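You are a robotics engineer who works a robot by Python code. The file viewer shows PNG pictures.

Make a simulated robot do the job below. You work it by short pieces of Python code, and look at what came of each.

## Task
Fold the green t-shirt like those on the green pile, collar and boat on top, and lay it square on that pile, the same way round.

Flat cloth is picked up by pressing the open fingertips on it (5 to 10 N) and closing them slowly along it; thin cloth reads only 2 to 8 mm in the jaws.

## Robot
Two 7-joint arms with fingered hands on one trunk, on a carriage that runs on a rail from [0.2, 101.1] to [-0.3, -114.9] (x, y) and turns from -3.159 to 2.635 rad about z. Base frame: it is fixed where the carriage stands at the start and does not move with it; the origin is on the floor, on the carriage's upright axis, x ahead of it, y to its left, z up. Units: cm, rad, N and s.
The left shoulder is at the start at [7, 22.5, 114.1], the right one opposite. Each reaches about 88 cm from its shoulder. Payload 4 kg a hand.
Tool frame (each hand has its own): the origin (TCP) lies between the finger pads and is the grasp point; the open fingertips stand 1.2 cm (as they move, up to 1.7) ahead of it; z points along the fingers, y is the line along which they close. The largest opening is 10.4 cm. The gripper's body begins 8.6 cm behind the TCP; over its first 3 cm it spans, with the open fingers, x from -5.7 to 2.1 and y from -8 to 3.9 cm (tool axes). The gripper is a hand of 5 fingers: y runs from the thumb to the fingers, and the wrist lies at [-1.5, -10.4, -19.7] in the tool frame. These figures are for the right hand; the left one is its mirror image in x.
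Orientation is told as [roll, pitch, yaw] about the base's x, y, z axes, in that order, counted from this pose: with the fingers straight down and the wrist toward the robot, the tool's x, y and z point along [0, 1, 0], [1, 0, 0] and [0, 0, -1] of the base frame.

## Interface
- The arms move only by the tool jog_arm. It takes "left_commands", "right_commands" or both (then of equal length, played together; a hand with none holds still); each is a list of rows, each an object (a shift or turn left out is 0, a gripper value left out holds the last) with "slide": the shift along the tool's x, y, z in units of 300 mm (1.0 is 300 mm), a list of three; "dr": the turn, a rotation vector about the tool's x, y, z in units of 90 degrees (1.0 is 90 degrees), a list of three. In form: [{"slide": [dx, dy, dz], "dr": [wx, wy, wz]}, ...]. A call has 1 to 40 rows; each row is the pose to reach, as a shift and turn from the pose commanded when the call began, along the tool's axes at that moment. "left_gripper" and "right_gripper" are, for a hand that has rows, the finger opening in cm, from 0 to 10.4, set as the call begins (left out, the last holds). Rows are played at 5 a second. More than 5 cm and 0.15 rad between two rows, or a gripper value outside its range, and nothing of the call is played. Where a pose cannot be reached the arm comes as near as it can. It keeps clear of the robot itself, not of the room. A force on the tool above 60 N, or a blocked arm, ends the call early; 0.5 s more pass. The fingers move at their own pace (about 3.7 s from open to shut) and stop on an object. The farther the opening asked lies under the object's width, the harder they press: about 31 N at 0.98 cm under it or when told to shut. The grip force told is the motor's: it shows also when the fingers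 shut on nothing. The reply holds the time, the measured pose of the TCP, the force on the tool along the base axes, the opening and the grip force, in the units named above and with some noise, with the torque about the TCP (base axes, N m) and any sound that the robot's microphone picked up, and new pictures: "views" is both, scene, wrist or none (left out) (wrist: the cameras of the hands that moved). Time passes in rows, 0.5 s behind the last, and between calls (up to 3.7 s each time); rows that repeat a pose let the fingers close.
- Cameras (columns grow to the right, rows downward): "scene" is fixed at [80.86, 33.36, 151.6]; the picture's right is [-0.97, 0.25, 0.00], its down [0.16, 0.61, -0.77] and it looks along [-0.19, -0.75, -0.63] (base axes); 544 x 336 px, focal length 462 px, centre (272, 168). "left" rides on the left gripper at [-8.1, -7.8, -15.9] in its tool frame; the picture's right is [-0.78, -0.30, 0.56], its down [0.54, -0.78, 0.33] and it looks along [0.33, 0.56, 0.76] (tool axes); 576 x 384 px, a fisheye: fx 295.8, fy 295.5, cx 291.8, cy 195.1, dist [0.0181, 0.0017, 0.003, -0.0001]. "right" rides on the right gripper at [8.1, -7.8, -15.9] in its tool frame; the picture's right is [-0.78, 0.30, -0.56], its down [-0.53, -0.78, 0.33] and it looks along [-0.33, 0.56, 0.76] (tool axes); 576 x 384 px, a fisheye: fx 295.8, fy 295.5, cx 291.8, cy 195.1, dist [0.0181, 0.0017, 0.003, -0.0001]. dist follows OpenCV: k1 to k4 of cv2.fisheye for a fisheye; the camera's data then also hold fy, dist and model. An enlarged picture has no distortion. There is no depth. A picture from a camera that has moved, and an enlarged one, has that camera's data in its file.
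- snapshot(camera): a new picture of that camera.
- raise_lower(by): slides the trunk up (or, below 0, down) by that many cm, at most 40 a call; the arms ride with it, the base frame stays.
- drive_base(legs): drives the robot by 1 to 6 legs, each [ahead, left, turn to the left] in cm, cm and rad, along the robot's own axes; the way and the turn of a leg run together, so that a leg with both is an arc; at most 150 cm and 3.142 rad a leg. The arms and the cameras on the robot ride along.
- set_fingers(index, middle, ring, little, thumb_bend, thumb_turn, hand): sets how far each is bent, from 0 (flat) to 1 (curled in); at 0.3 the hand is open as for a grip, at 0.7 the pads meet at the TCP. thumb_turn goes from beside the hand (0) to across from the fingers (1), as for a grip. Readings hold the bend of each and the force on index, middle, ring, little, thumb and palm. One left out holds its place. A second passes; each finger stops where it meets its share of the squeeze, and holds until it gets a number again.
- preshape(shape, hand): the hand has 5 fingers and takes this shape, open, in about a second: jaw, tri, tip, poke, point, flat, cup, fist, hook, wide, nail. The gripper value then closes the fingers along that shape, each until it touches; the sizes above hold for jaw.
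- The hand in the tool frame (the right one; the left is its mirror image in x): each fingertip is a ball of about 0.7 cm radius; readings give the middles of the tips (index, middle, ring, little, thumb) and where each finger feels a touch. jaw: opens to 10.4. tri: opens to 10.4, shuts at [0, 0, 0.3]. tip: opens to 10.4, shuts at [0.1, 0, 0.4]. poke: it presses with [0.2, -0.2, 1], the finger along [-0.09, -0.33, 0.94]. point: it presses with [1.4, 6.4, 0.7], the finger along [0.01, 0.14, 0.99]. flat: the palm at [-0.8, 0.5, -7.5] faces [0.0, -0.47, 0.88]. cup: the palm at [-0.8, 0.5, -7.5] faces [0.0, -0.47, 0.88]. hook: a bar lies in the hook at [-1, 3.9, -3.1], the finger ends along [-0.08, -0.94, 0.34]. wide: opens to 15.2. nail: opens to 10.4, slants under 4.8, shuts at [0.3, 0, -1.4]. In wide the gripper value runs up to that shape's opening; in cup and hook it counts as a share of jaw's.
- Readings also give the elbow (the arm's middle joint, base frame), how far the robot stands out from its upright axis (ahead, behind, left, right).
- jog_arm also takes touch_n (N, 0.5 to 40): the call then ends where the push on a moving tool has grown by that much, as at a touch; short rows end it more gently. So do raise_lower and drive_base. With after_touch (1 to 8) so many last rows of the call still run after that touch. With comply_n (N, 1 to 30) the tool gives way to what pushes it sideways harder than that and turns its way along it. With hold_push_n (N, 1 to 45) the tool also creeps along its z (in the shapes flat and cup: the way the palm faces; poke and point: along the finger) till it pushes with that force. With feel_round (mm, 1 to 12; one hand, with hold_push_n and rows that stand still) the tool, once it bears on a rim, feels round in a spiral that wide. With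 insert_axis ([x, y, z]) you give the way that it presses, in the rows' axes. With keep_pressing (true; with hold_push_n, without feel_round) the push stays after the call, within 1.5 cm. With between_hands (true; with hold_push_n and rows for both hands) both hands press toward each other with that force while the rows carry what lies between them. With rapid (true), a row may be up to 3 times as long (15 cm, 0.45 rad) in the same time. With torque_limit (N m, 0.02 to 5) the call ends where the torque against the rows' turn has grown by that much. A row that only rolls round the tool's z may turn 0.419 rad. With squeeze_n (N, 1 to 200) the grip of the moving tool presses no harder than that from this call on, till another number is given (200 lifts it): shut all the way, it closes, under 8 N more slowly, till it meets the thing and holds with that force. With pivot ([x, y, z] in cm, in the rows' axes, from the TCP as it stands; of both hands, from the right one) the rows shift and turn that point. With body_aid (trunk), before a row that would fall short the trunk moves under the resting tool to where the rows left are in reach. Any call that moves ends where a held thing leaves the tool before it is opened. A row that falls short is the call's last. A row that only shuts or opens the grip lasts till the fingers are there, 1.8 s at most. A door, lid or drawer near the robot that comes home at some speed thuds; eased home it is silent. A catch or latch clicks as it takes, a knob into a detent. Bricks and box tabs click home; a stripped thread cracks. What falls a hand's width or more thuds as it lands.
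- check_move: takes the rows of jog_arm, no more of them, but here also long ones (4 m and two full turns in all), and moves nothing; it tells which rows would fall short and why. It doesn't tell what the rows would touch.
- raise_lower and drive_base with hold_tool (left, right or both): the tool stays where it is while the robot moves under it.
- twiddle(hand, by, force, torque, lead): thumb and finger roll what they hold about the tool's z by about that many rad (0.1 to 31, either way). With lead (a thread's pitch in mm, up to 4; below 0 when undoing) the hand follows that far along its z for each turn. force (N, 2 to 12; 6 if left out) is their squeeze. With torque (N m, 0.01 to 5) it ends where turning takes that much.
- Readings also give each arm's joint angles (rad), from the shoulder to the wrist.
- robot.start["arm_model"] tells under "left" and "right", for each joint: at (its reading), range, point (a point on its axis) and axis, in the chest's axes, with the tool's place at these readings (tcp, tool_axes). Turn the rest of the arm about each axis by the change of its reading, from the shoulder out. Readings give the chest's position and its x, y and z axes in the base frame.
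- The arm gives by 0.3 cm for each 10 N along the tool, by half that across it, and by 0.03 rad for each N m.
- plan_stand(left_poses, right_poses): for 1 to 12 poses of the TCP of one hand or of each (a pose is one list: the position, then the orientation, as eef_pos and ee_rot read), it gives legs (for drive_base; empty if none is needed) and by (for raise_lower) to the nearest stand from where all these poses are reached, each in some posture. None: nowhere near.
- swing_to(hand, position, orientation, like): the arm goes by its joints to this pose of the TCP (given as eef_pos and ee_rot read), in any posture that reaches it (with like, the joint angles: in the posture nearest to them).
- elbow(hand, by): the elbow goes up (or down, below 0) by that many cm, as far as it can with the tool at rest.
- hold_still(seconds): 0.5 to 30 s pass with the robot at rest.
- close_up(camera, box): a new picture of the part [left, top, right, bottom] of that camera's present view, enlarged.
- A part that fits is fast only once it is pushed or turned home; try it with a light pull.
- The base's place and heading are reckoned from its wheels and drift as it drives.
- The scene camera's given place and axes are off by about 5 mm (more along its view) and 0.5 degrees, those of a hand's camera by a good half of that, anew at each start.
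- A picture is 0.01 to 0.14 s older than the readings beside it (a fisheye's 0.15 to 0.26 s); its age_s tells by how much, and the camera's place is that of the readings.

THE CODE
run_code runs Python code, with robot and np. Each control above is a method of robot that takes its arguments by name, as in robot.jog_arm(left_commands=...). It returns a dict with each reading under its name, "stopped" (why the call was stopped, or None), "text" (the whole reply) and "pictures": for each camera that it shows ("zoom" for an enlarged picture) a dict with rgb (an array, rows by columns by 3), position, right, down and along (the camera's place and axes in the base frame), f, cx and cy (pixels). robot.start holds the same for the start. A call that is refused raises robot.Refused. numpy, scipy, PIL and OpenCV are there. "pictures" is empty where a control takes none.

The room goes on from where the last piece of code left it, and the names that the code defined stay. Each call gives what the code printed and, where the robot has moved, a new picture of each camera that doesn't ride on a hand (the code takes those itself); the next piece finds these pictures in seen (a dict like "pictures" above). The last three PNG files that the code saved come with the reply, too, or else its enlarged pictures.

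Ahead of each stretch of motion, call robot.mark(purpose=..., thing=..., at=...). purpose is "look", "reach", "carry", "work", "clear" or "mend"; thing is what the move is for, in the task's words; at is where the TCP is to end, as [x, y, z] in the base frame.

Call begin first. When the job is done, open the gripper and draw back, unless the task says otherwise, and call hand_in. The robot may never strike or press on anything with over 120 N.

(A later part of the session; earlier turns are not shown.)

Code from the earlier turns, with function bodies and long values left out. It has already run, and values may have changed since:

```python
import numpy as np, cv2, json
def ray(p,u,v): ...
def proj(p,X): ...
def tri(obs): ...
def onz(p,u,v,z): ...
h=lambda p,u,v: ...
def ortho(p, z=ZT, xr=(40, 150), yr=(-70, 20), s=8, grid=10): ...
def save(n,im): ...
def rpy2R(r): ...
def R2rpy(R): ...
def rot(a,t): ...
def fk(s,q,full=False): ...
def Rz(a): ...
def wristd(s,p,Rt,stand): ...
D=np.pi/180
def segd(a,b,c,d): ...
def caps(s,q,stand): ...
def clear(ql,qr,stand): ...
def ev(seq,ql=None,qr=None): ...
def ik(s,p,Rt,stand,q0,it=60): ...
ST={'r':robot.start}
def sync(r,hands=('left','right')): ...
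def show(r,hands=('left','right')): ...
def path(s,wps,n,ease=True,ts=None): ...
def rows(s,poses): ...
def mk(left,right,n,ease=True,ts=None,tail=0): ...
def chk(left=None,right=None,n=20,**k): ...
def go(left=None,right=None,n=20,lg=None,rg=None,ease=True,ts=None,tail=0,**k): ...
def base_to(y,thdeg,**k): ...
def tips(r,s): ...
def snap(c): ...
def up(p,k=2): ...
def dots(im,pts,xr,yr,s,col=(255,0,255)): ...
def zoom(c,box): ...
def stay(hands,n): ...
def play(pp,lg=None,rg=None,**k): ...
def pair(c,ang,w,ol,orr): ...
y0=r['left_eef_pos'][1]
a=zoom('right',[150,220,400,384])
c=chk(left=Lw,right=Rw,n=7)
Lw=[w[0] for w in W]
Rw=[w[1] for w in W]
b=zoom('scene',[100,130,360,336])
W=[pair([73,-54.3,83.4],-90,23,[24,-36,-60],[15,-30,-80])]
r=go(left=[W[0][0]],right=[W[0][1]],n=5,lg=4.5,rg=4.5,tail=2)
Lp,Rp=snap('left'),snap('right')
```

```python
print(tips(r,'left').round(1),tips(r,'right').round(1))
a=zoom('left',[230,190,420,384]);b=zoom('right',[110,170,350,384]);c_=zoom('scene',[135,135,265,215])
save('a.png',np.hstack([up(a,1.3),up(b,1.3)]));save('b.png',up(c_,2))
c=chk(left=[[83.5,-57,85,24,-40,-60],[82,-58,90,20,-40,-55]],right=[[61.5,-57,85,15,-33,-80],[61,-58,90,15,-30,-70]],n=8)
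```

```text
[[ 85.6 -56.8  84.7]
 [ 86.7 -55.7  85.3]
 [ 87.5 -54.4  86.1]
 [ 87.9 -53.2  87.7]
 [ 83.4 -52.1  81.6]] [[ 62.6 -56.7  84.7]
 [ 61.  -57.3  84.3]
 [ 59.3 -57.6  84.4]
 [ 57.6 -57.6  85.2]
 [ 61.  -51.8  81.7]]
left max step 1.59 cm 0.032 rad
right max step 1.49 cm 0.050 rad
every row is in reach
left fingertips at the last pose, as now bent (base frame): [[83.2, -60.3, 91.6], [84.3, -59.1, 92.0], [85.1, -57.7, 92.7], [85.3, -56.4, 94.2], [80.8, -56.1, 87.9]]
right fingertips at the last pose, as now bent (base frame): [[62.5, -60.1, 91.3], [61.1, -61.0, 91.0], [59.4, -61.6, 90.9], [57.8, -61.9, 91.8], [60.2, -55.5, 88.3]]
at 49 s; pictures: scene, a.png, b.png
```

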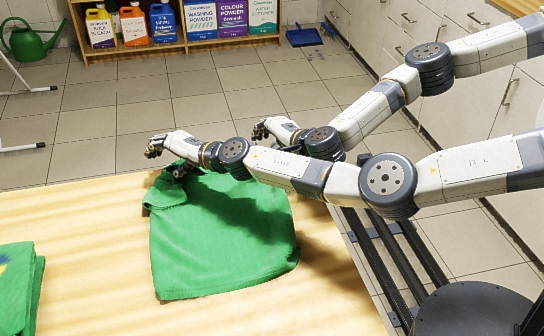

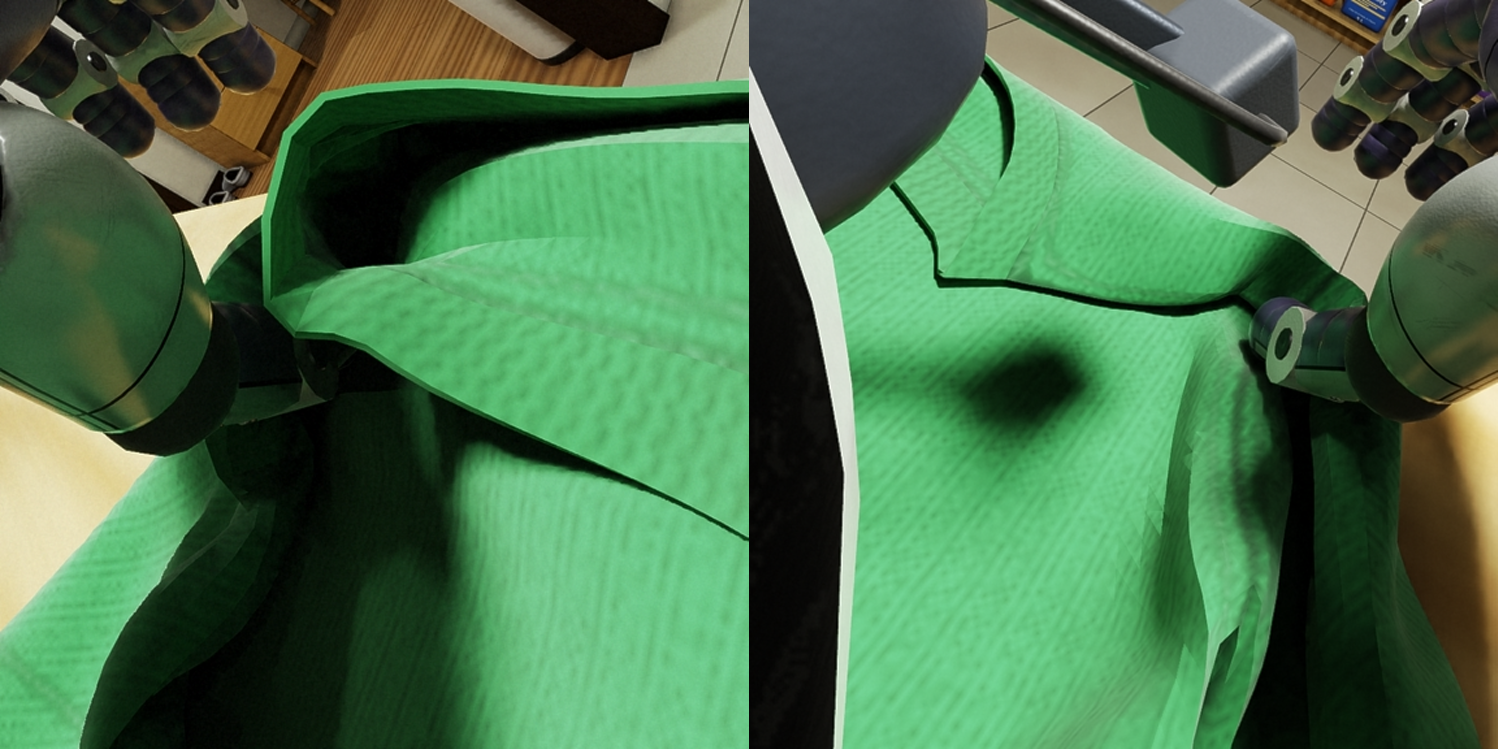

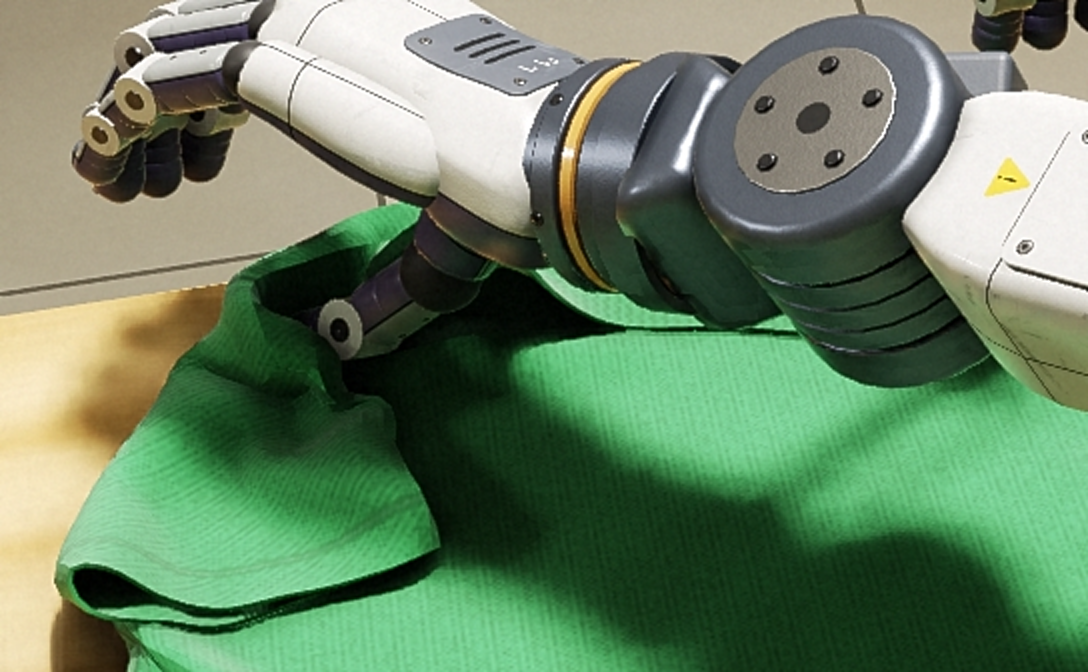

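```python
robot.mark(purpose='work',thing='collar of the green t-shirt',at=[78,-60,90])
Lw=[[81.3,-54.2,84.4,22,-36,-60],[79.3,-56.8,86.5,20,-37,-60],[78.3,-59.8,88.2,18,-38,-60],[77,-59,95,12,-30,-52],[73,-44,102,0,-15,-30]]
Rw=[[58.5,-55.5,85.8,15,-28,-76],[55.5,-57.5,88.5,15,-26,-68],[53.5,-60,91,14,-22,-58],[52,-61,96,10,-16,-42],[50,-58,101,0,-8,-15]]
ts=[4,8,12,17,27]
c=chk(left=Lw,right=Rw,n=24,ts=ts)
if 'every row is in reach' in c['text']:
    r=go(left=Lw,right=Rw,n=24,ts=ts)
    Lp,Rp=snap('left'),snap('right')
    save('w.png',np.hstack([up(Lp,1.4),up(Rp,1.4)]))
    b=zoom('scene',[100,130,360,336]);save('b.png',up(b,2))
```

```text
left max step 2.81 cm 0.055 rad
right max step 1.47 cm 0.071 rad
every row is in reach
left fingertips at the last pose, as now bent (base frame): [[75.3, -45.9, 102.5], [76.1, -44.4, 102.4], [76.9, -42.9, 102.8], [77.5, -41.5, 104.1], [70.5, -42.5, 101.0]]
right fingertips at the last pose, as now bent (base frame): [[53.0, -58.1, 101.1], [52.6, -59.7, 101.1], [52.1, -61.4, 101.5], [51.8, -62.7, 102.8], [47.0, -57.1, 100.3]]
t 53.7 stopped None base [0.08, -20.0, -0.63] chest [-0.03, -20.05, 113.9]
  left [72.98, -43.85, 102.08] [  0.1 -15.  -30. ] F [0.1, 0.7, -0.3] w 4.55 g 0.1 ff [0.0, 0.0, 0.1, 0.0, 0.0, 0.0] el [52.5, -5.6, 108.6]
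  right [49.96, -57.84, 101.04] [ -0.2  -8.2 -14.9] F [0.1, 0.3, -0.1] w 4.55 g 0.0 ff [0.0, 0.0, 0.0, 0.0, 0.1, 0.0] el [9.4, -71.8, 114.7]
at 54 s; pictures: scene, w.png, b.png
```

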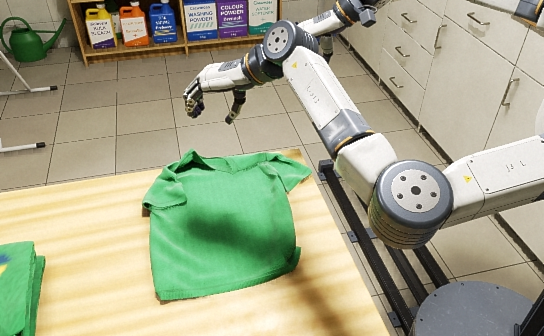

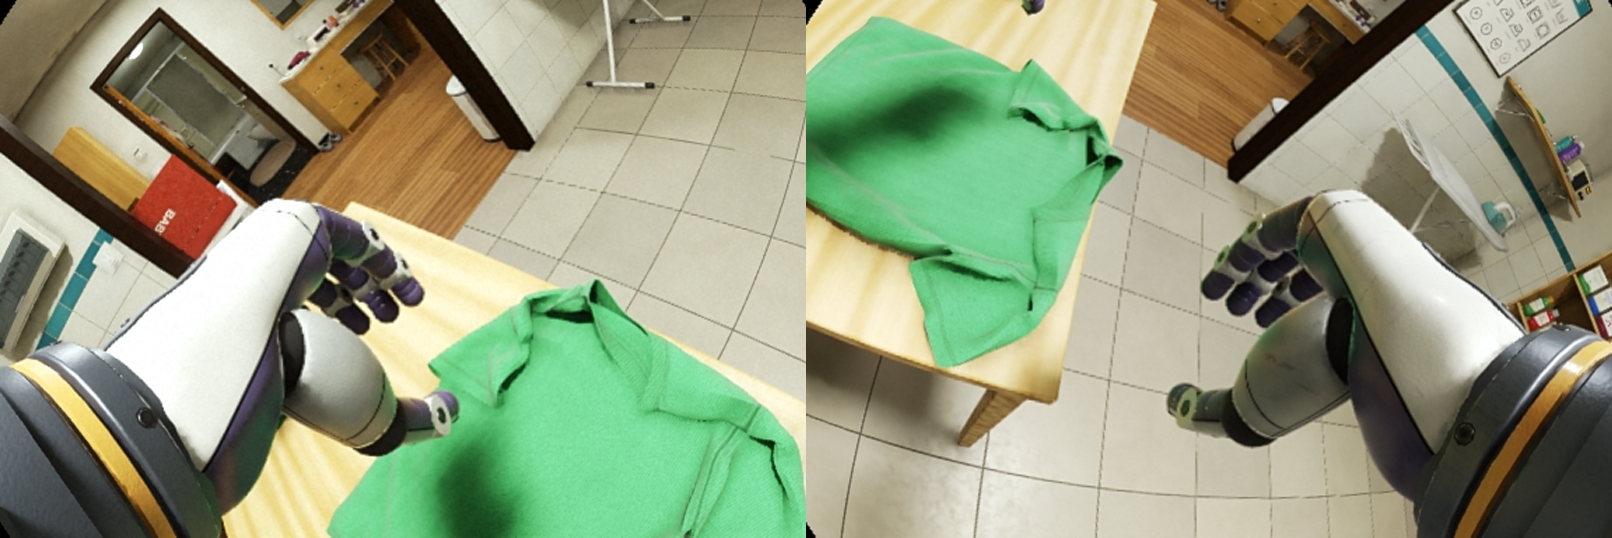

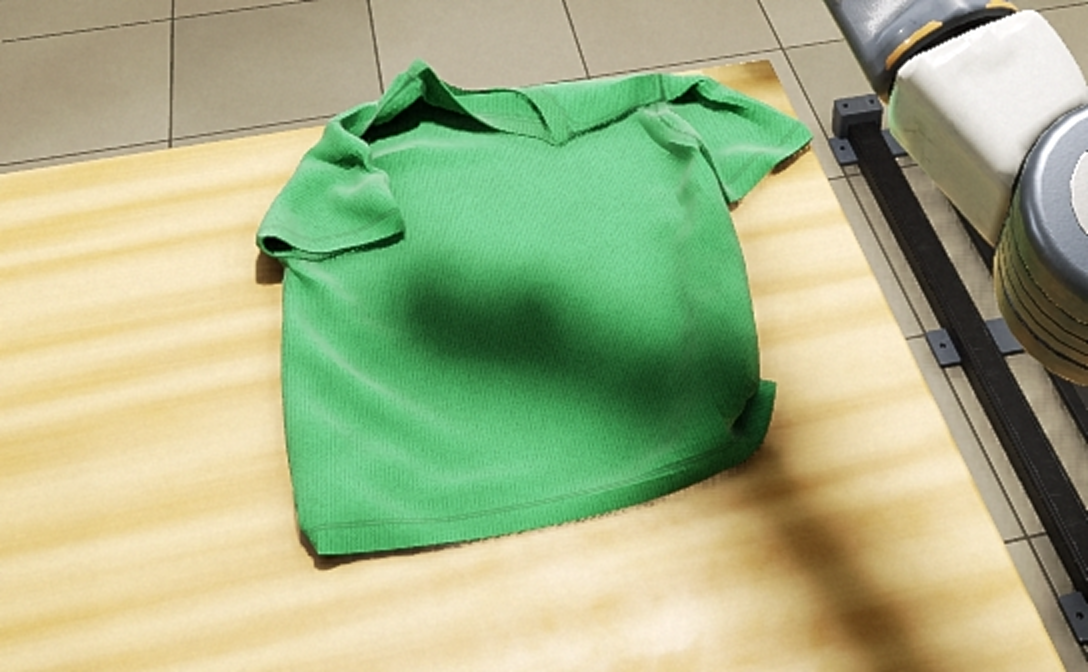

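```python
a=zoom('right',[0,10,250,280]);c_=zoom('left',[220,180,576,384]);d=zoom('scene',[200,135,330,290])
save('a.png',np.hstack([up(a,1.5),up(c_,1.5)]))
save('o.png',np.hstack([ortho(p,80.7,(46,96),(-62,-12),16,5) for p in (b,a)]))
save('d.png',up(zoom('scene',[230,140,330,200]),2))
```

```text
at 54 s; pictures: a.png, o.png, d.png
```

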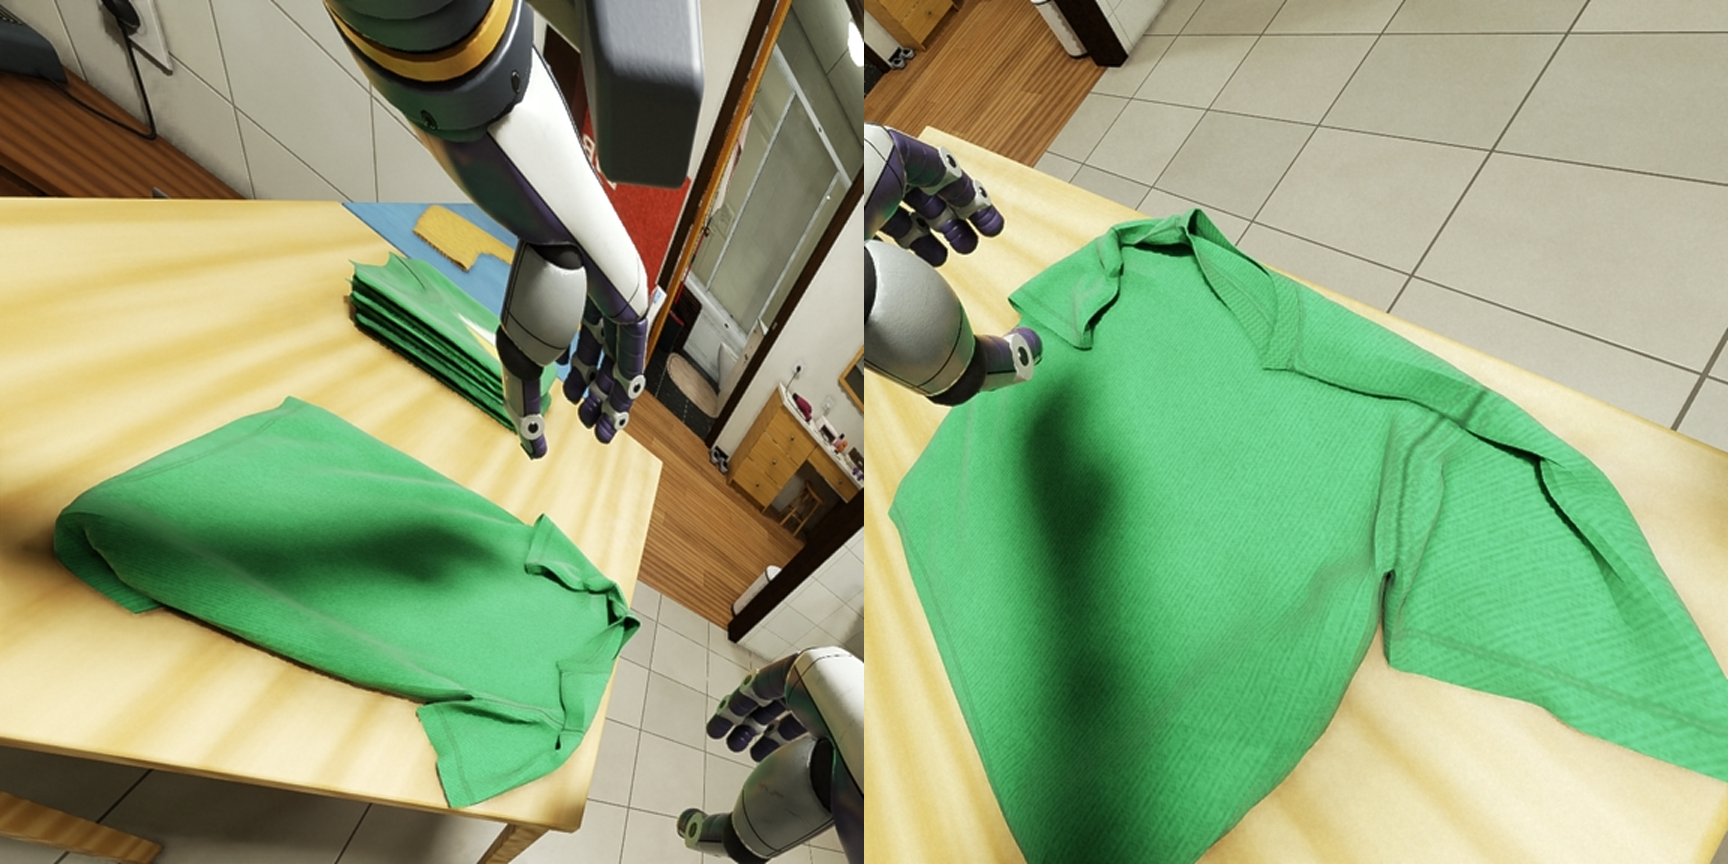

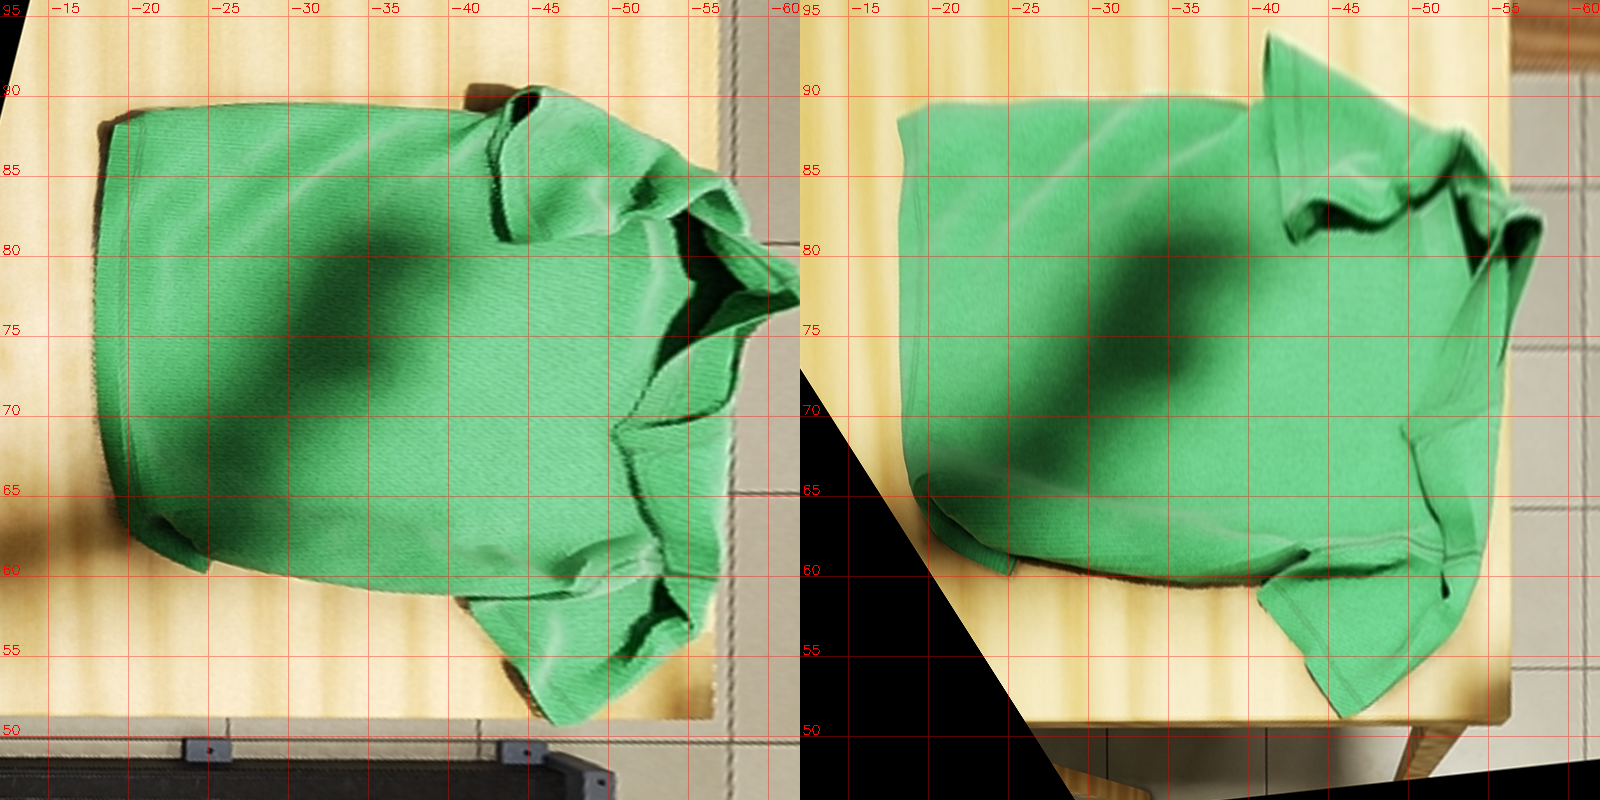

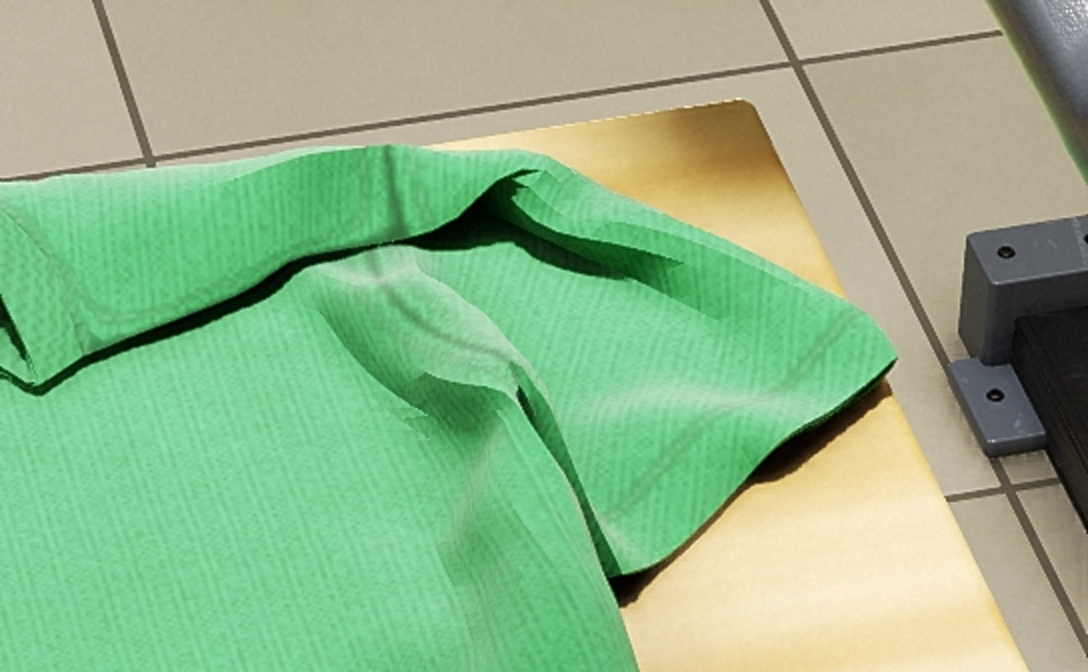

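```python
k=1.5
g=lambda p,u,v,k:(p,(u+.5)/k-.5,(v+.5)/k-.5)
print('far tip',tri([g(b,418,62,2),g(c_,1196-864,210,k),g(a,638,622,k)]))
print('near tip',tri([g(b,556,144,2),g(c_,1264-864,368,k),g(a,557,663,k)]))
print('hem corner',tri([g(b,775,381,2),g(a,137,612,k)]))
print('sleeve tip',tri([g(b,812,137,2),g(a,451,808,k)]))
print('far sleeve tip',tri([g(b,404,236,2),g(c_,1091-864,348,k),g(a,526,570,k)]))
print('far hem',tri([g(b,320,554,2),g(a,289,396,k)]))
def viatip(tp,o,off):
    return list(np.array(tp)-rpy2R(np.array(o)*D)@np.array(off))+list(o)
TH=[0,-5.85,0.2]
Lw=[viatip([76.5,-45.5,86],[3,-28,-58],TH),viatip([76,-49.3,81.9],[5,-32,-65],TH),viatip([74.3,-52.3,82.0],[5,-33,-66],TH),viatip([72,-53.6,83],[5,-34,-67],TH),viatip([71.7,-56,83.6],[5,-36,-68],TH),viatip([72,-59,82.8],[5,-38,-68],TH),viatip([72,-61,82.5],[5,-40,-68],TH)]
ts=[10,15,19,23,27,31,34]
c=chk(left=Lw,n=26,ts=ts)
```

```text
far tip (array([ 77.73, -57.02,  84.77]), [0.27, 0.15, 0.23])
near tip (array([ 69.06, -49.62,  81.18]), [0.21, 0.09, 0.19])
hem corner (array([ 60.17, -24.99,  80.58]), [0.03, 0.03])
sleeve tip (array([ 50.96, -45.93,  81.3 ]), [0.0, 0.0])
far sleeve tip (array([ 80.73, -42.98,  81.  ]), [0.17, 0.31, 0.27])
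far hem (array([ 87.93, -18.57,  81.26]), [0.15, 0.15])
left max step 2.70 cm 0.075 rad
every row is in reach
left fingertips at the last pose, as now bent (base frame): [[74.0, -67.5, 88.1], [75.6, -66.8, 88.2], [77.0, -65.9, 88.6], [78.0, -64.6, 89.8], [72.8, -63.0, 84.3]]
at 54 s; pictures: scene
```

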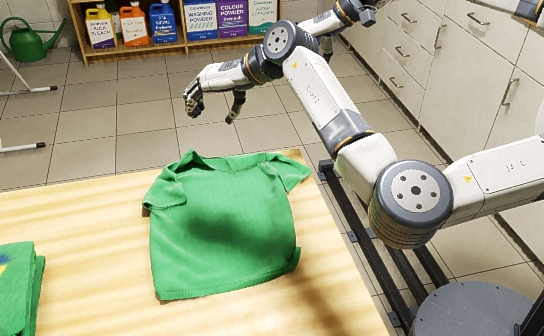

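```python
robot.mark(purpose='mend',thing='collar of the green t-shirt',at=Lw[-1][:3])
r=go(left=Lw,n=28,ts=[13,18,22,26,30,34,37],lg=10.4,tail=1)
Lp,Rp=snap('left'),snap('right')
save('w.png',np.hstack([up(Lp,1.4),up(Rp,1.4)]))
b=zoom('scene',[100,130,360,336]);save('b.png',up(b,2))
```

```text
t 59.7 stopped None base [0.08, -20.0, -0.63] chest [-0.03, -20.07, 113.93]
  left [73.53, -64.94, 86.4] [  5.  -40.2 -68. ] F [-0.8, 2.0, -0.1] w 10.36 g 0.1 ff [0.0, 0.1, 0.0, 0.0, 0.0, 0.0] el [45.9, -20.9, 99.5]
at 60 s; pictures: scene, w.png, b.png
```

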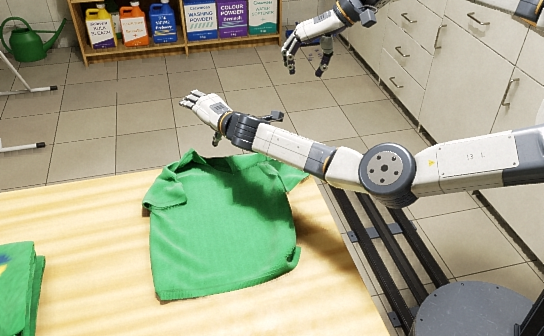

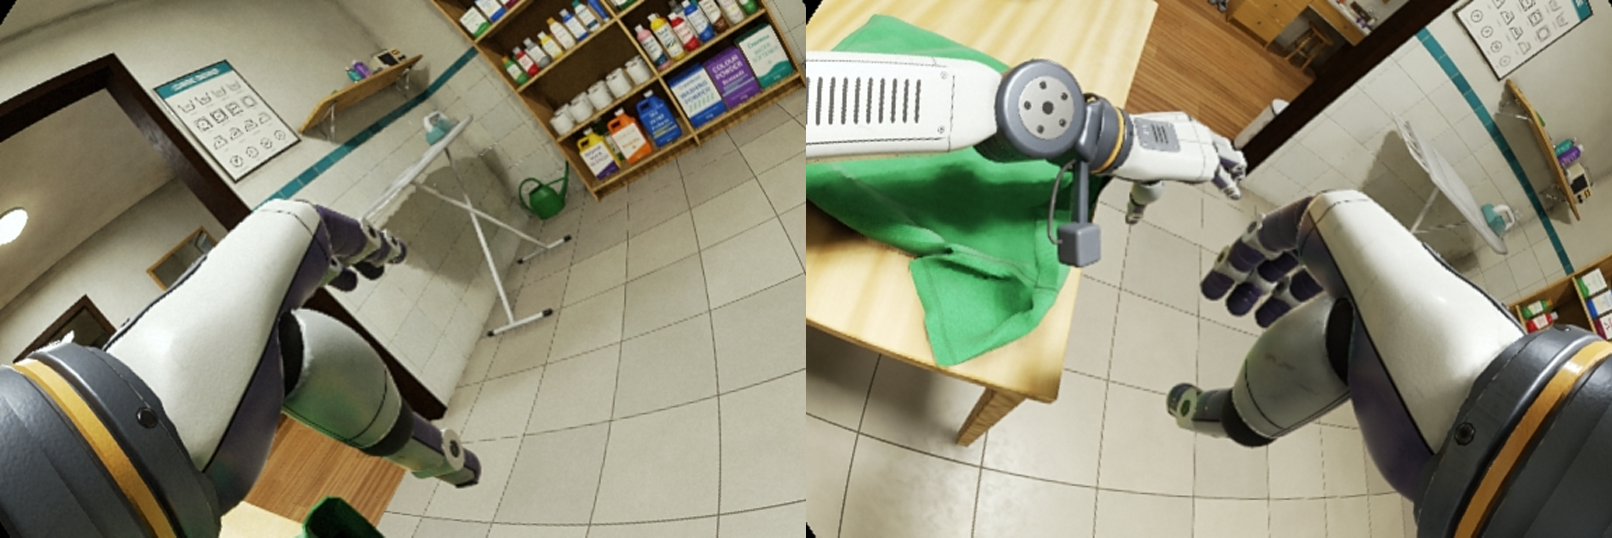

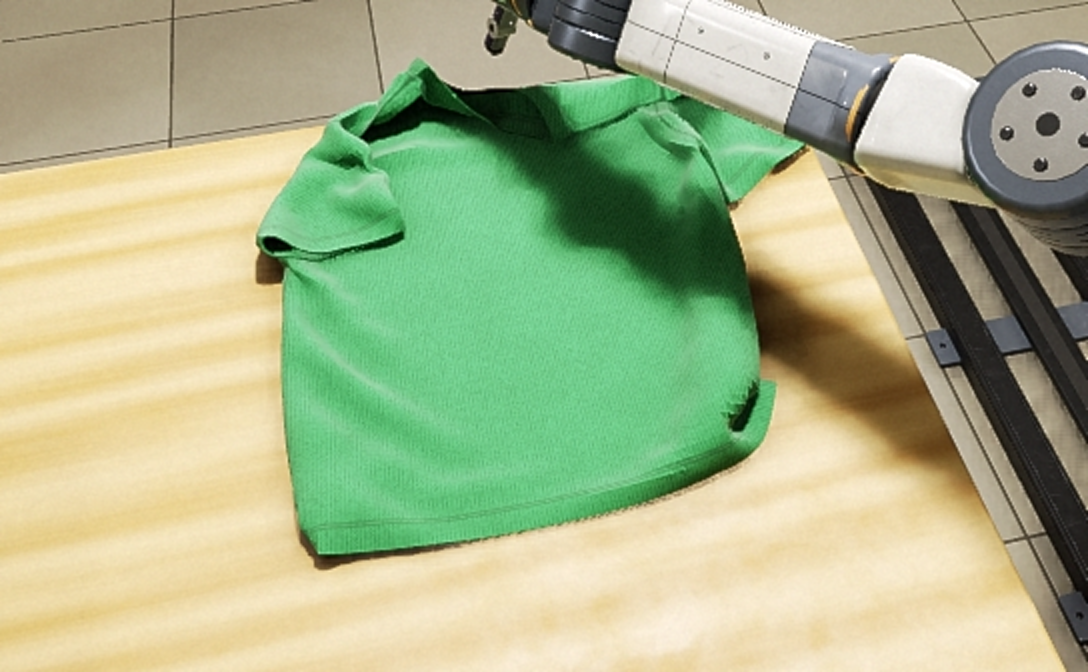

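```python
robot.mark(purpose='reach',thing='collar and near sleeve of the green t-shirt',at=[78,-56,83.2])
r=base_to(-35,-14,hold_tool='both');print(r['text'].splitlines()[-1])
Lw=[[74.5,-63,90.5,12,-32,-66],[77.3,-57,89.5,18,-22,-65],[78,-55.8,86.5,20,-20,-65]]
Rw=[[51.5,-52,94,0,-5,-30],[53.5,-47.5,88,0,-1,-45],[54.2,-46.3,84.3,0,0,-50]]
ts=[7,14,19]
c=chk(left=Lw,right=Rw,n=14,ts=ts)
if 'every row is in reach' in c['text']:
    r=go(left=Lw,right=Rw,n=14,ts=ts,lg=4.5,rg=3.8,tail=1)
    a=zoom('left',[200,150,480,384]);c_=zoom('right',[100,120,400,384])
    save('w.png',np.hstack([up(a,1.4),up(c_,1.4)]))
    T=np.vstack([tips(r,'left'),tips(r,'right')]);print(T.round(1))
    xr,yr=(46,86),(-64,-34)
    save('o.png',dots(ortho(c_,80.8,xr,yr,18,5),T,xr,yr,18))
    b=zoom('scene',[150,110,330,230]);save('b.png',up(b,2))
```

```text
t 67.3 stopped None base [-0.15, -35.29, -0.238] chest [-0.09, -35.1, 113.95]
  left [73.67, -64.77, 86.52] [  4.9 -40.  -67.8] F [-1.2, 1.1, 0.3] w 10.36 g 0.0 ff [0.0, 0.0, 0.0, 0.0, 0.0, 0.0] el [40.8, -25.9, 99.1]
  right [50.01, -57.82, 101.08] [  0.   -8.2 -14.7] F [0.6, 0.3, -0.4] w 4.55 g 0.1 ff [0.0, 0.0, 0.0, 0.1, 0.1, 0.0] el [23.2, -84.7, 115.4]
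chest axes: [[0.9706, -0.2406, 0.0], [0.2406, 0.9706, 0.0002], [-0.0001, -0.0001, 1.0]]
left max step 1.94 cm 0.048 rad
right max step 2.21 cm 0.063 rad
every row is in reach
left fingertips at the last pose, as now bent (base frame): [[80.0, -61.1, 88.0], [81.4, -60.3, 88.5], [82.6, -59.4, 89.4], [82.9, -58.2, 91.5], [75.7, -50.7, 84.3]]
right fingertips at the last pose, as now bent (base frame): [[56.5, -48.1, 83.9], [55.3, -49.3, 83.9], [54.0, -50.4, 84.3], [53.1, -51.4, 85.6], [52.2, -43.9, 84.0]]
t 70.5 stopped None base [-0.15, -35.29, -0.238] chest [-0.07, -35.09, 113.86]
  left [77.96, -55.86, 86.47] [ 19.7 -20.  -65.2] F [-0.8, 1.2, 0.0] w 4.48 g 0.0 ff [0.0, 0.0, 0.1, 0.1, 0.0, 0.0] el [45.0, -20.0, 106.5]
  right [54.2, -46.29, 84.32] [  0.2   0.1 -49.8] F [0.4, 0.1, -0.2] w 3.64 g 0.2 ff [0.1, 0.0, 0.0, 0.0, 0.0, 0.0] el [32.9, -68.4, 105.9]
[[ 78.8 -58.7  86.9]
 [ 80.2 -57.9  87.5]
 [ 81.4 -57.   88.4]
 [ 82.1 -56.3  90. ]
 [ 76.9 -53.4  85.1]
 [ 56.3 -47.8  83.8]
 [ 55.1 -49.   84. ]
 [ 53.9 -50.2  84.3]
 [ 52.9 -51.3  85.6]
 [ 52.5 -44.2  84. ]]
at 71 s; pictures: scene, w.png, o.png, b.png
```

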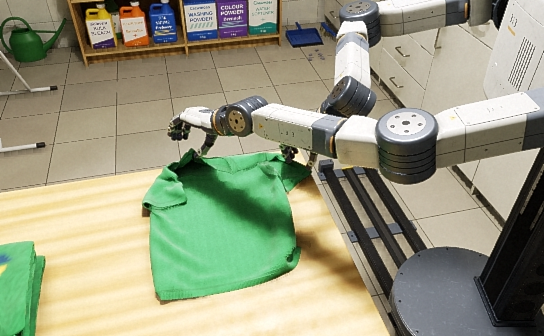

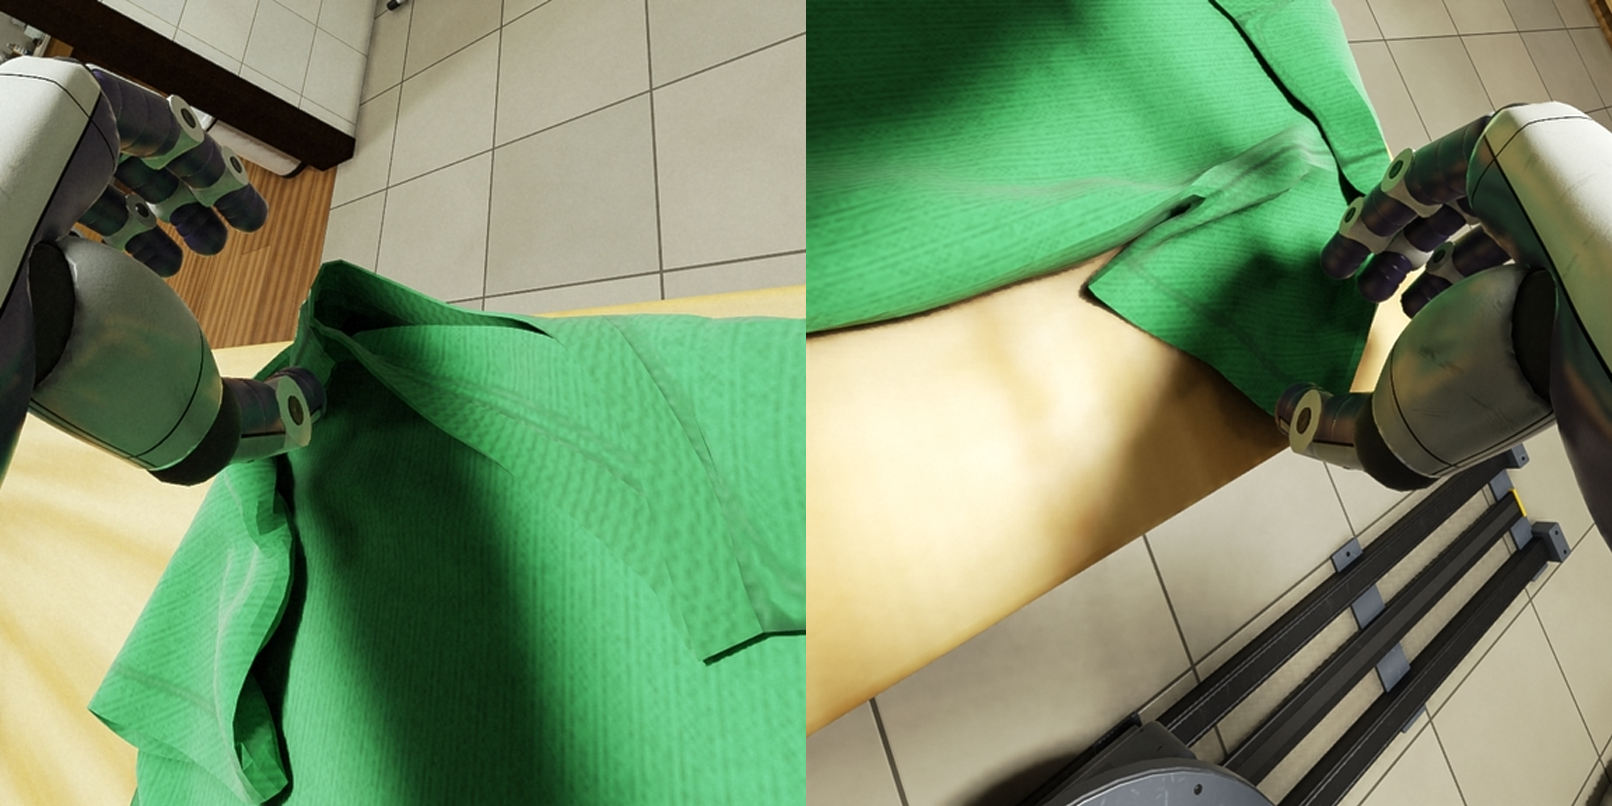

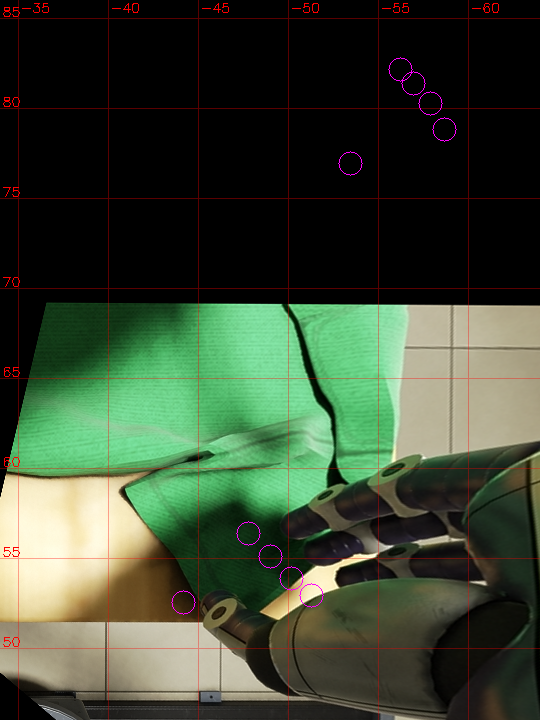

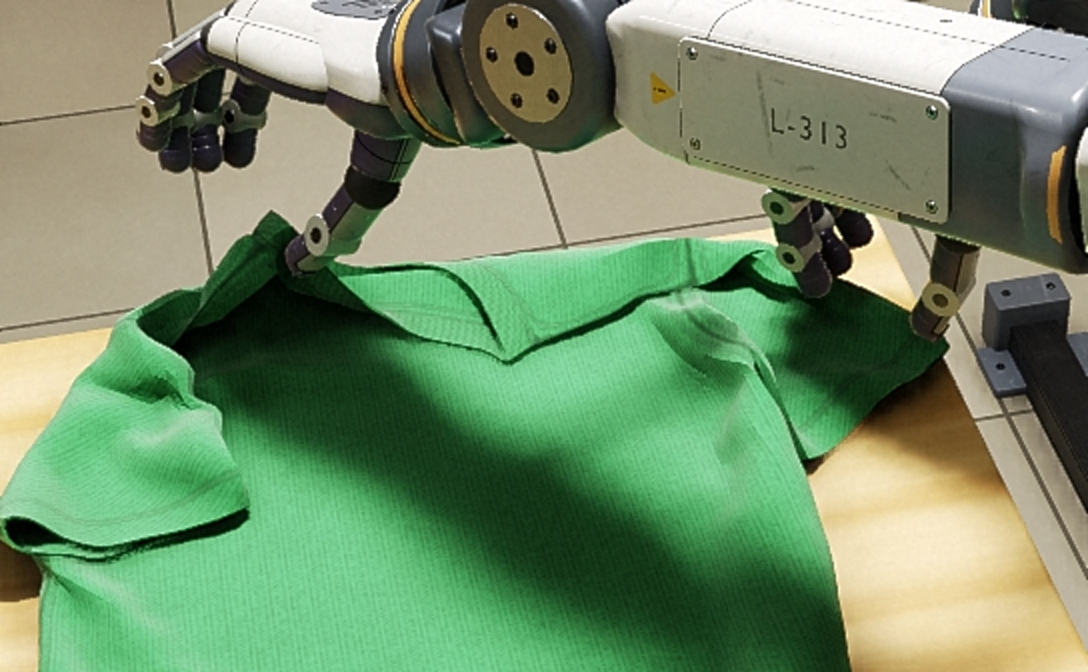

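```python
print(tri([g(a,332,261,1.4),g(b,272,212,2)]),tri([g(a,706,663,1.4),g(b,509,360,2)]))
r=go(left=[[78.7,-55.6,83.3,18,-18,-68]],right=[[54.3,-46.4,82.0,0,0,-50]],n=6)
r=go(left=[[78.7,-55.8,83.3,18,-18,-68]],right=[[54.3,-46.4,81.15,0,0,-50]],n=4,tail=5,lg=0)
r=play(stay(['right'],9),rg=0,hold_push_n=7)
a=zoom('left',[220,170,420,370]);c_=zoom('right',[164,160,384,360])
save('w.png',np.hstack([up(a,1.3),up(c_,1.3)]))
b=zoom('scene',[150,110,330,230]);save('b.png',up(b,2))
```

```text
(array([ 77.74, -57.98,  84.35]), [0.24, 0.24]) (array([ 69.05, -49.99,  80.95]), [0.08, 0.08])
t 72.3 stopped None base [-0.15, -35.29, -0.238] chest [-0.08, -35.09, 113.86]
  left [78.66, -55.59, 83.26] [ 18.  -18.  -68.1] F [-0.7, 1.3, -0.1] w 4.48 g 0.0 ff [0.1, 0.0, 0.0, 0.0, 0.1, 0.0] el [43.8, -22.9, 104.3]
  right [54.31, -46.38, 81.99] [  0.2   0.1 -49.8] F [0.1, 0.6, -0.4] w 3.64 g 0.1 ff [0.1, 0.1, 0.0, 0.0, 0.1, 0.0] el [32.6, -68.3, 104.6]
t 74.5 stopped None base [-0.15, -35.29, -0.238] chest [-0.11, -35.08, 113.86]
  left [78.68, -55.8, 83.34] [ 18.  -18.  -68.1] F [-0.9, 0.8, 0.0] w 0.0 g 31.4 ff [0.0, 0.0, 0.0, 0.0, 0.0, 0.0] el [43.8, -23.3, 104.3]
  right [54.27, -46.37, 81.27] [  0.2   0.  -49.7] F [0.3, 0.4, 2.1] w 3.85 g 0.0 ff [0.0, 0.0, 0.1, 0.1, 0.1, 0.0] el [32.6, -68.2, 104.6]
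t 78.5 stopped None base [-0.15, -35.29, -0.238] chest [-0.16, -35.06, 113.86]
  right [54.34, -46.36, 81.34] [  0.2  -0.1 -49.8] F [1.0, 0.8, 5.5] w 0.0 g 30.9 ff [0.1, 0.0, 0.0, 0.0, 0.1, 0.0] el [32.7, -68.1, 104.6]
at 79 s; pictures: scene, w.png, b.png
```

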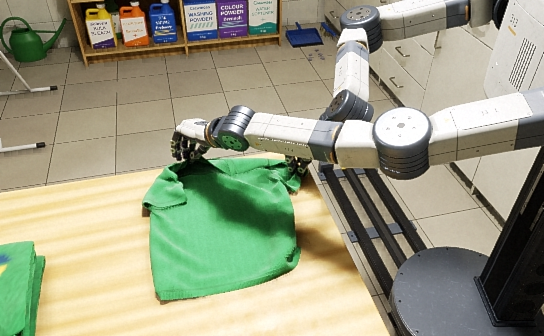

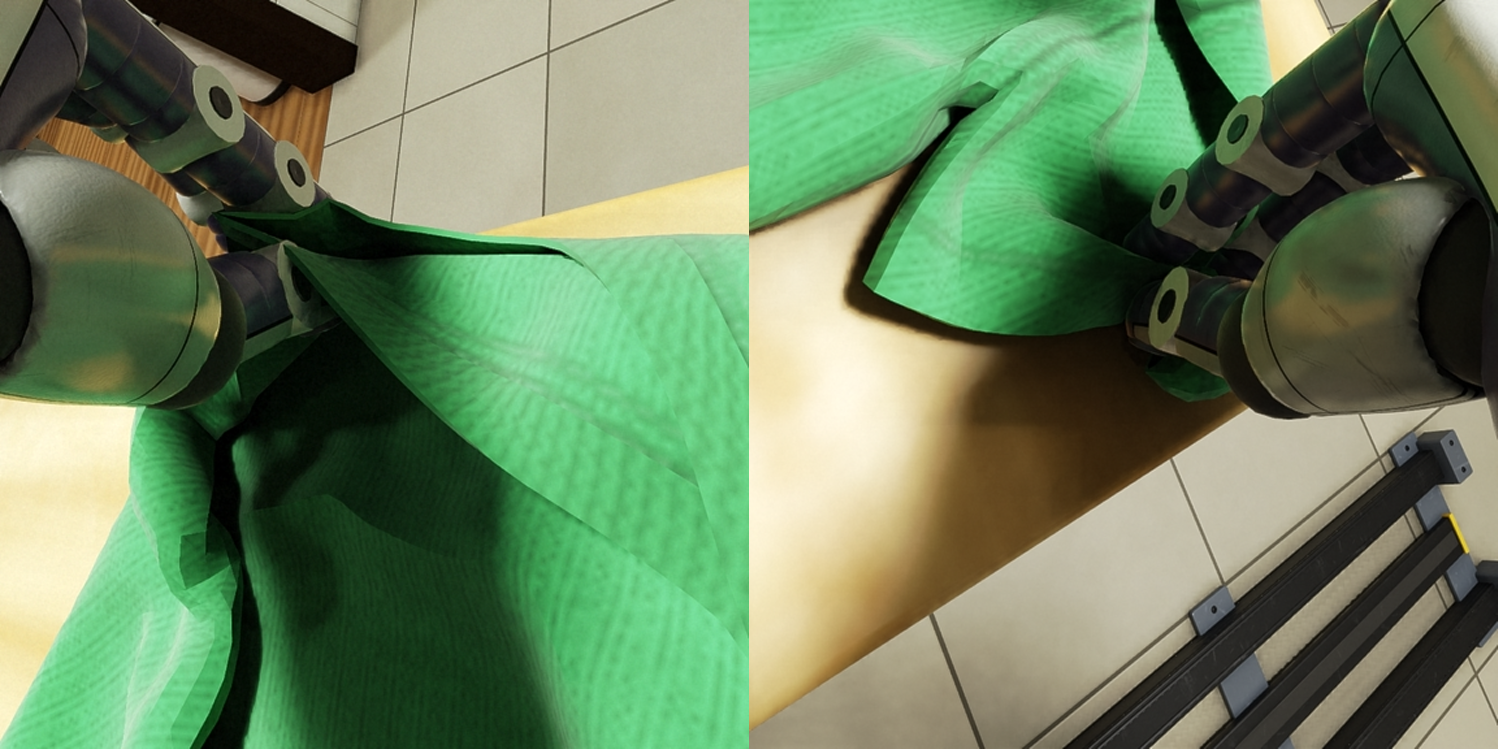

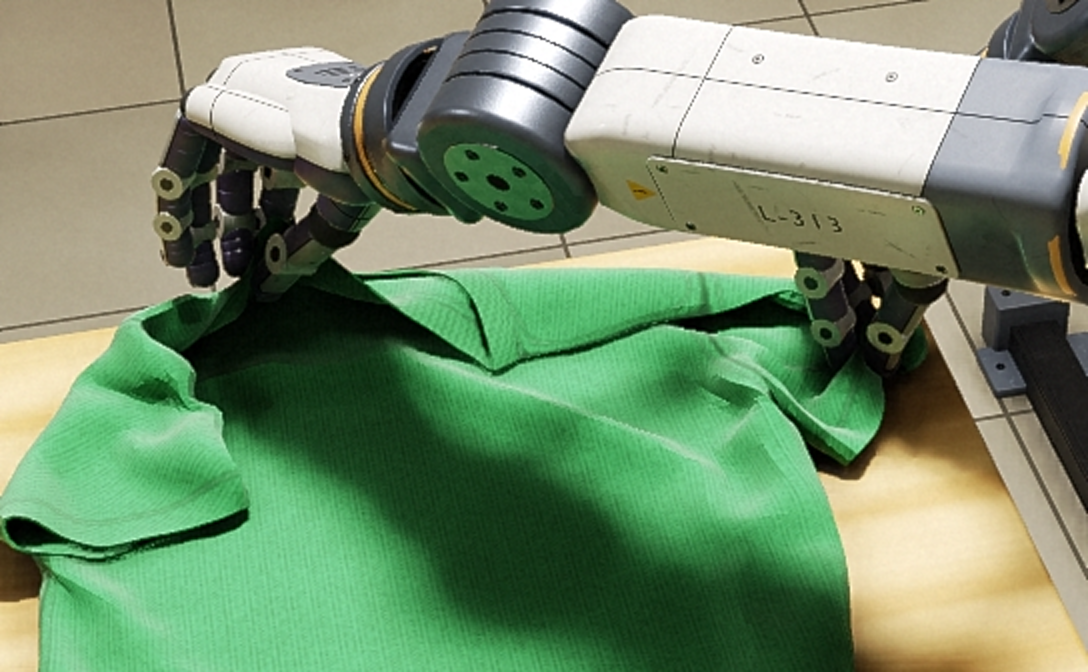

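```python
robot.mark(purpose='work',thing='collar and near sleeve of the green t-shirt',at=[79.5,-60,82.5])
sync(ST['r'])
Lw=[[79.2,-58.3,84,20,-20,-68],[79.5,-60.3,82.6,22,-22,-68]]
Rw=[[52.5,-48,83.8,0,0,-45],[51,-50.5,83.8,0,0,-38]]
c=chk(left=Lw,right=Rw,n=9,ts=[1,2])
r=go(left=Lw,right=Rw,n=9,ts=[1,2],tail=1)
a=zoom('left',[220,150,520,384]);c_=zoom('right',[60,100,384,384])
save('w.png',np.hstack([up(a,1.3),up(c_,1.3)]))
b=zoom('scene',[120,110,340,310]);save('b.png',up(b,2))
```

```text
left max step 0.81 cm 0.015 rad
right max step 1.15 cm 0.036 rad
left hand would fall short: row 7, 8, 9 (row 7: the arm is stretched; short by 0.4 cm and 0.0 rad; the last pose is in reach with the trunk moved by -5.0 cm; with body_aid the robot looks for a place from which the rows are in reach)
left fingertips at the last pose, as now bent (base frame): [[79.4, -61.2, 82.0], [80.5, -60.5, 82.5], [81.9, -59.0, 83.4], [82.5, -58.2, 85.1], [79.4, -59.7, 81.8]]
right fingertips at the last pose, as now bent (base frame): [[51.9, -50.3, 83.0], [50.5, -51.7, 83.2], [49.2, -52.6, 83.5], [48.4, -53.9, 84.7], [50.4, -50.1, 83.1]]
t 80.4 stopped None base [-0.15, -35.29, -0.238] chest [-0.07, -35.09, 113.86]
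  left [79.4, -59.48, 83.37] [ 21.2 -20.7 -68.1] F [-2.6, 2.2, 0.2] w 0.0 g 30.4 ff [0.0, 0.0, 0.1, 0.1, 0.0, 0.1] el [40.7, -31.4, 105.5]
  right [51.31, -49.76, 83.48] [  0.    0.4 -40.3] F [2.3, -0.5, 0.1] w 0.0 g 30.6 ff [0.0, 0.1, 0.0, 0.1, 0.1, 0.0] el [30.7, -73.9, 105.9]
at 81 s; pictures: scene, w.png, b.png
```

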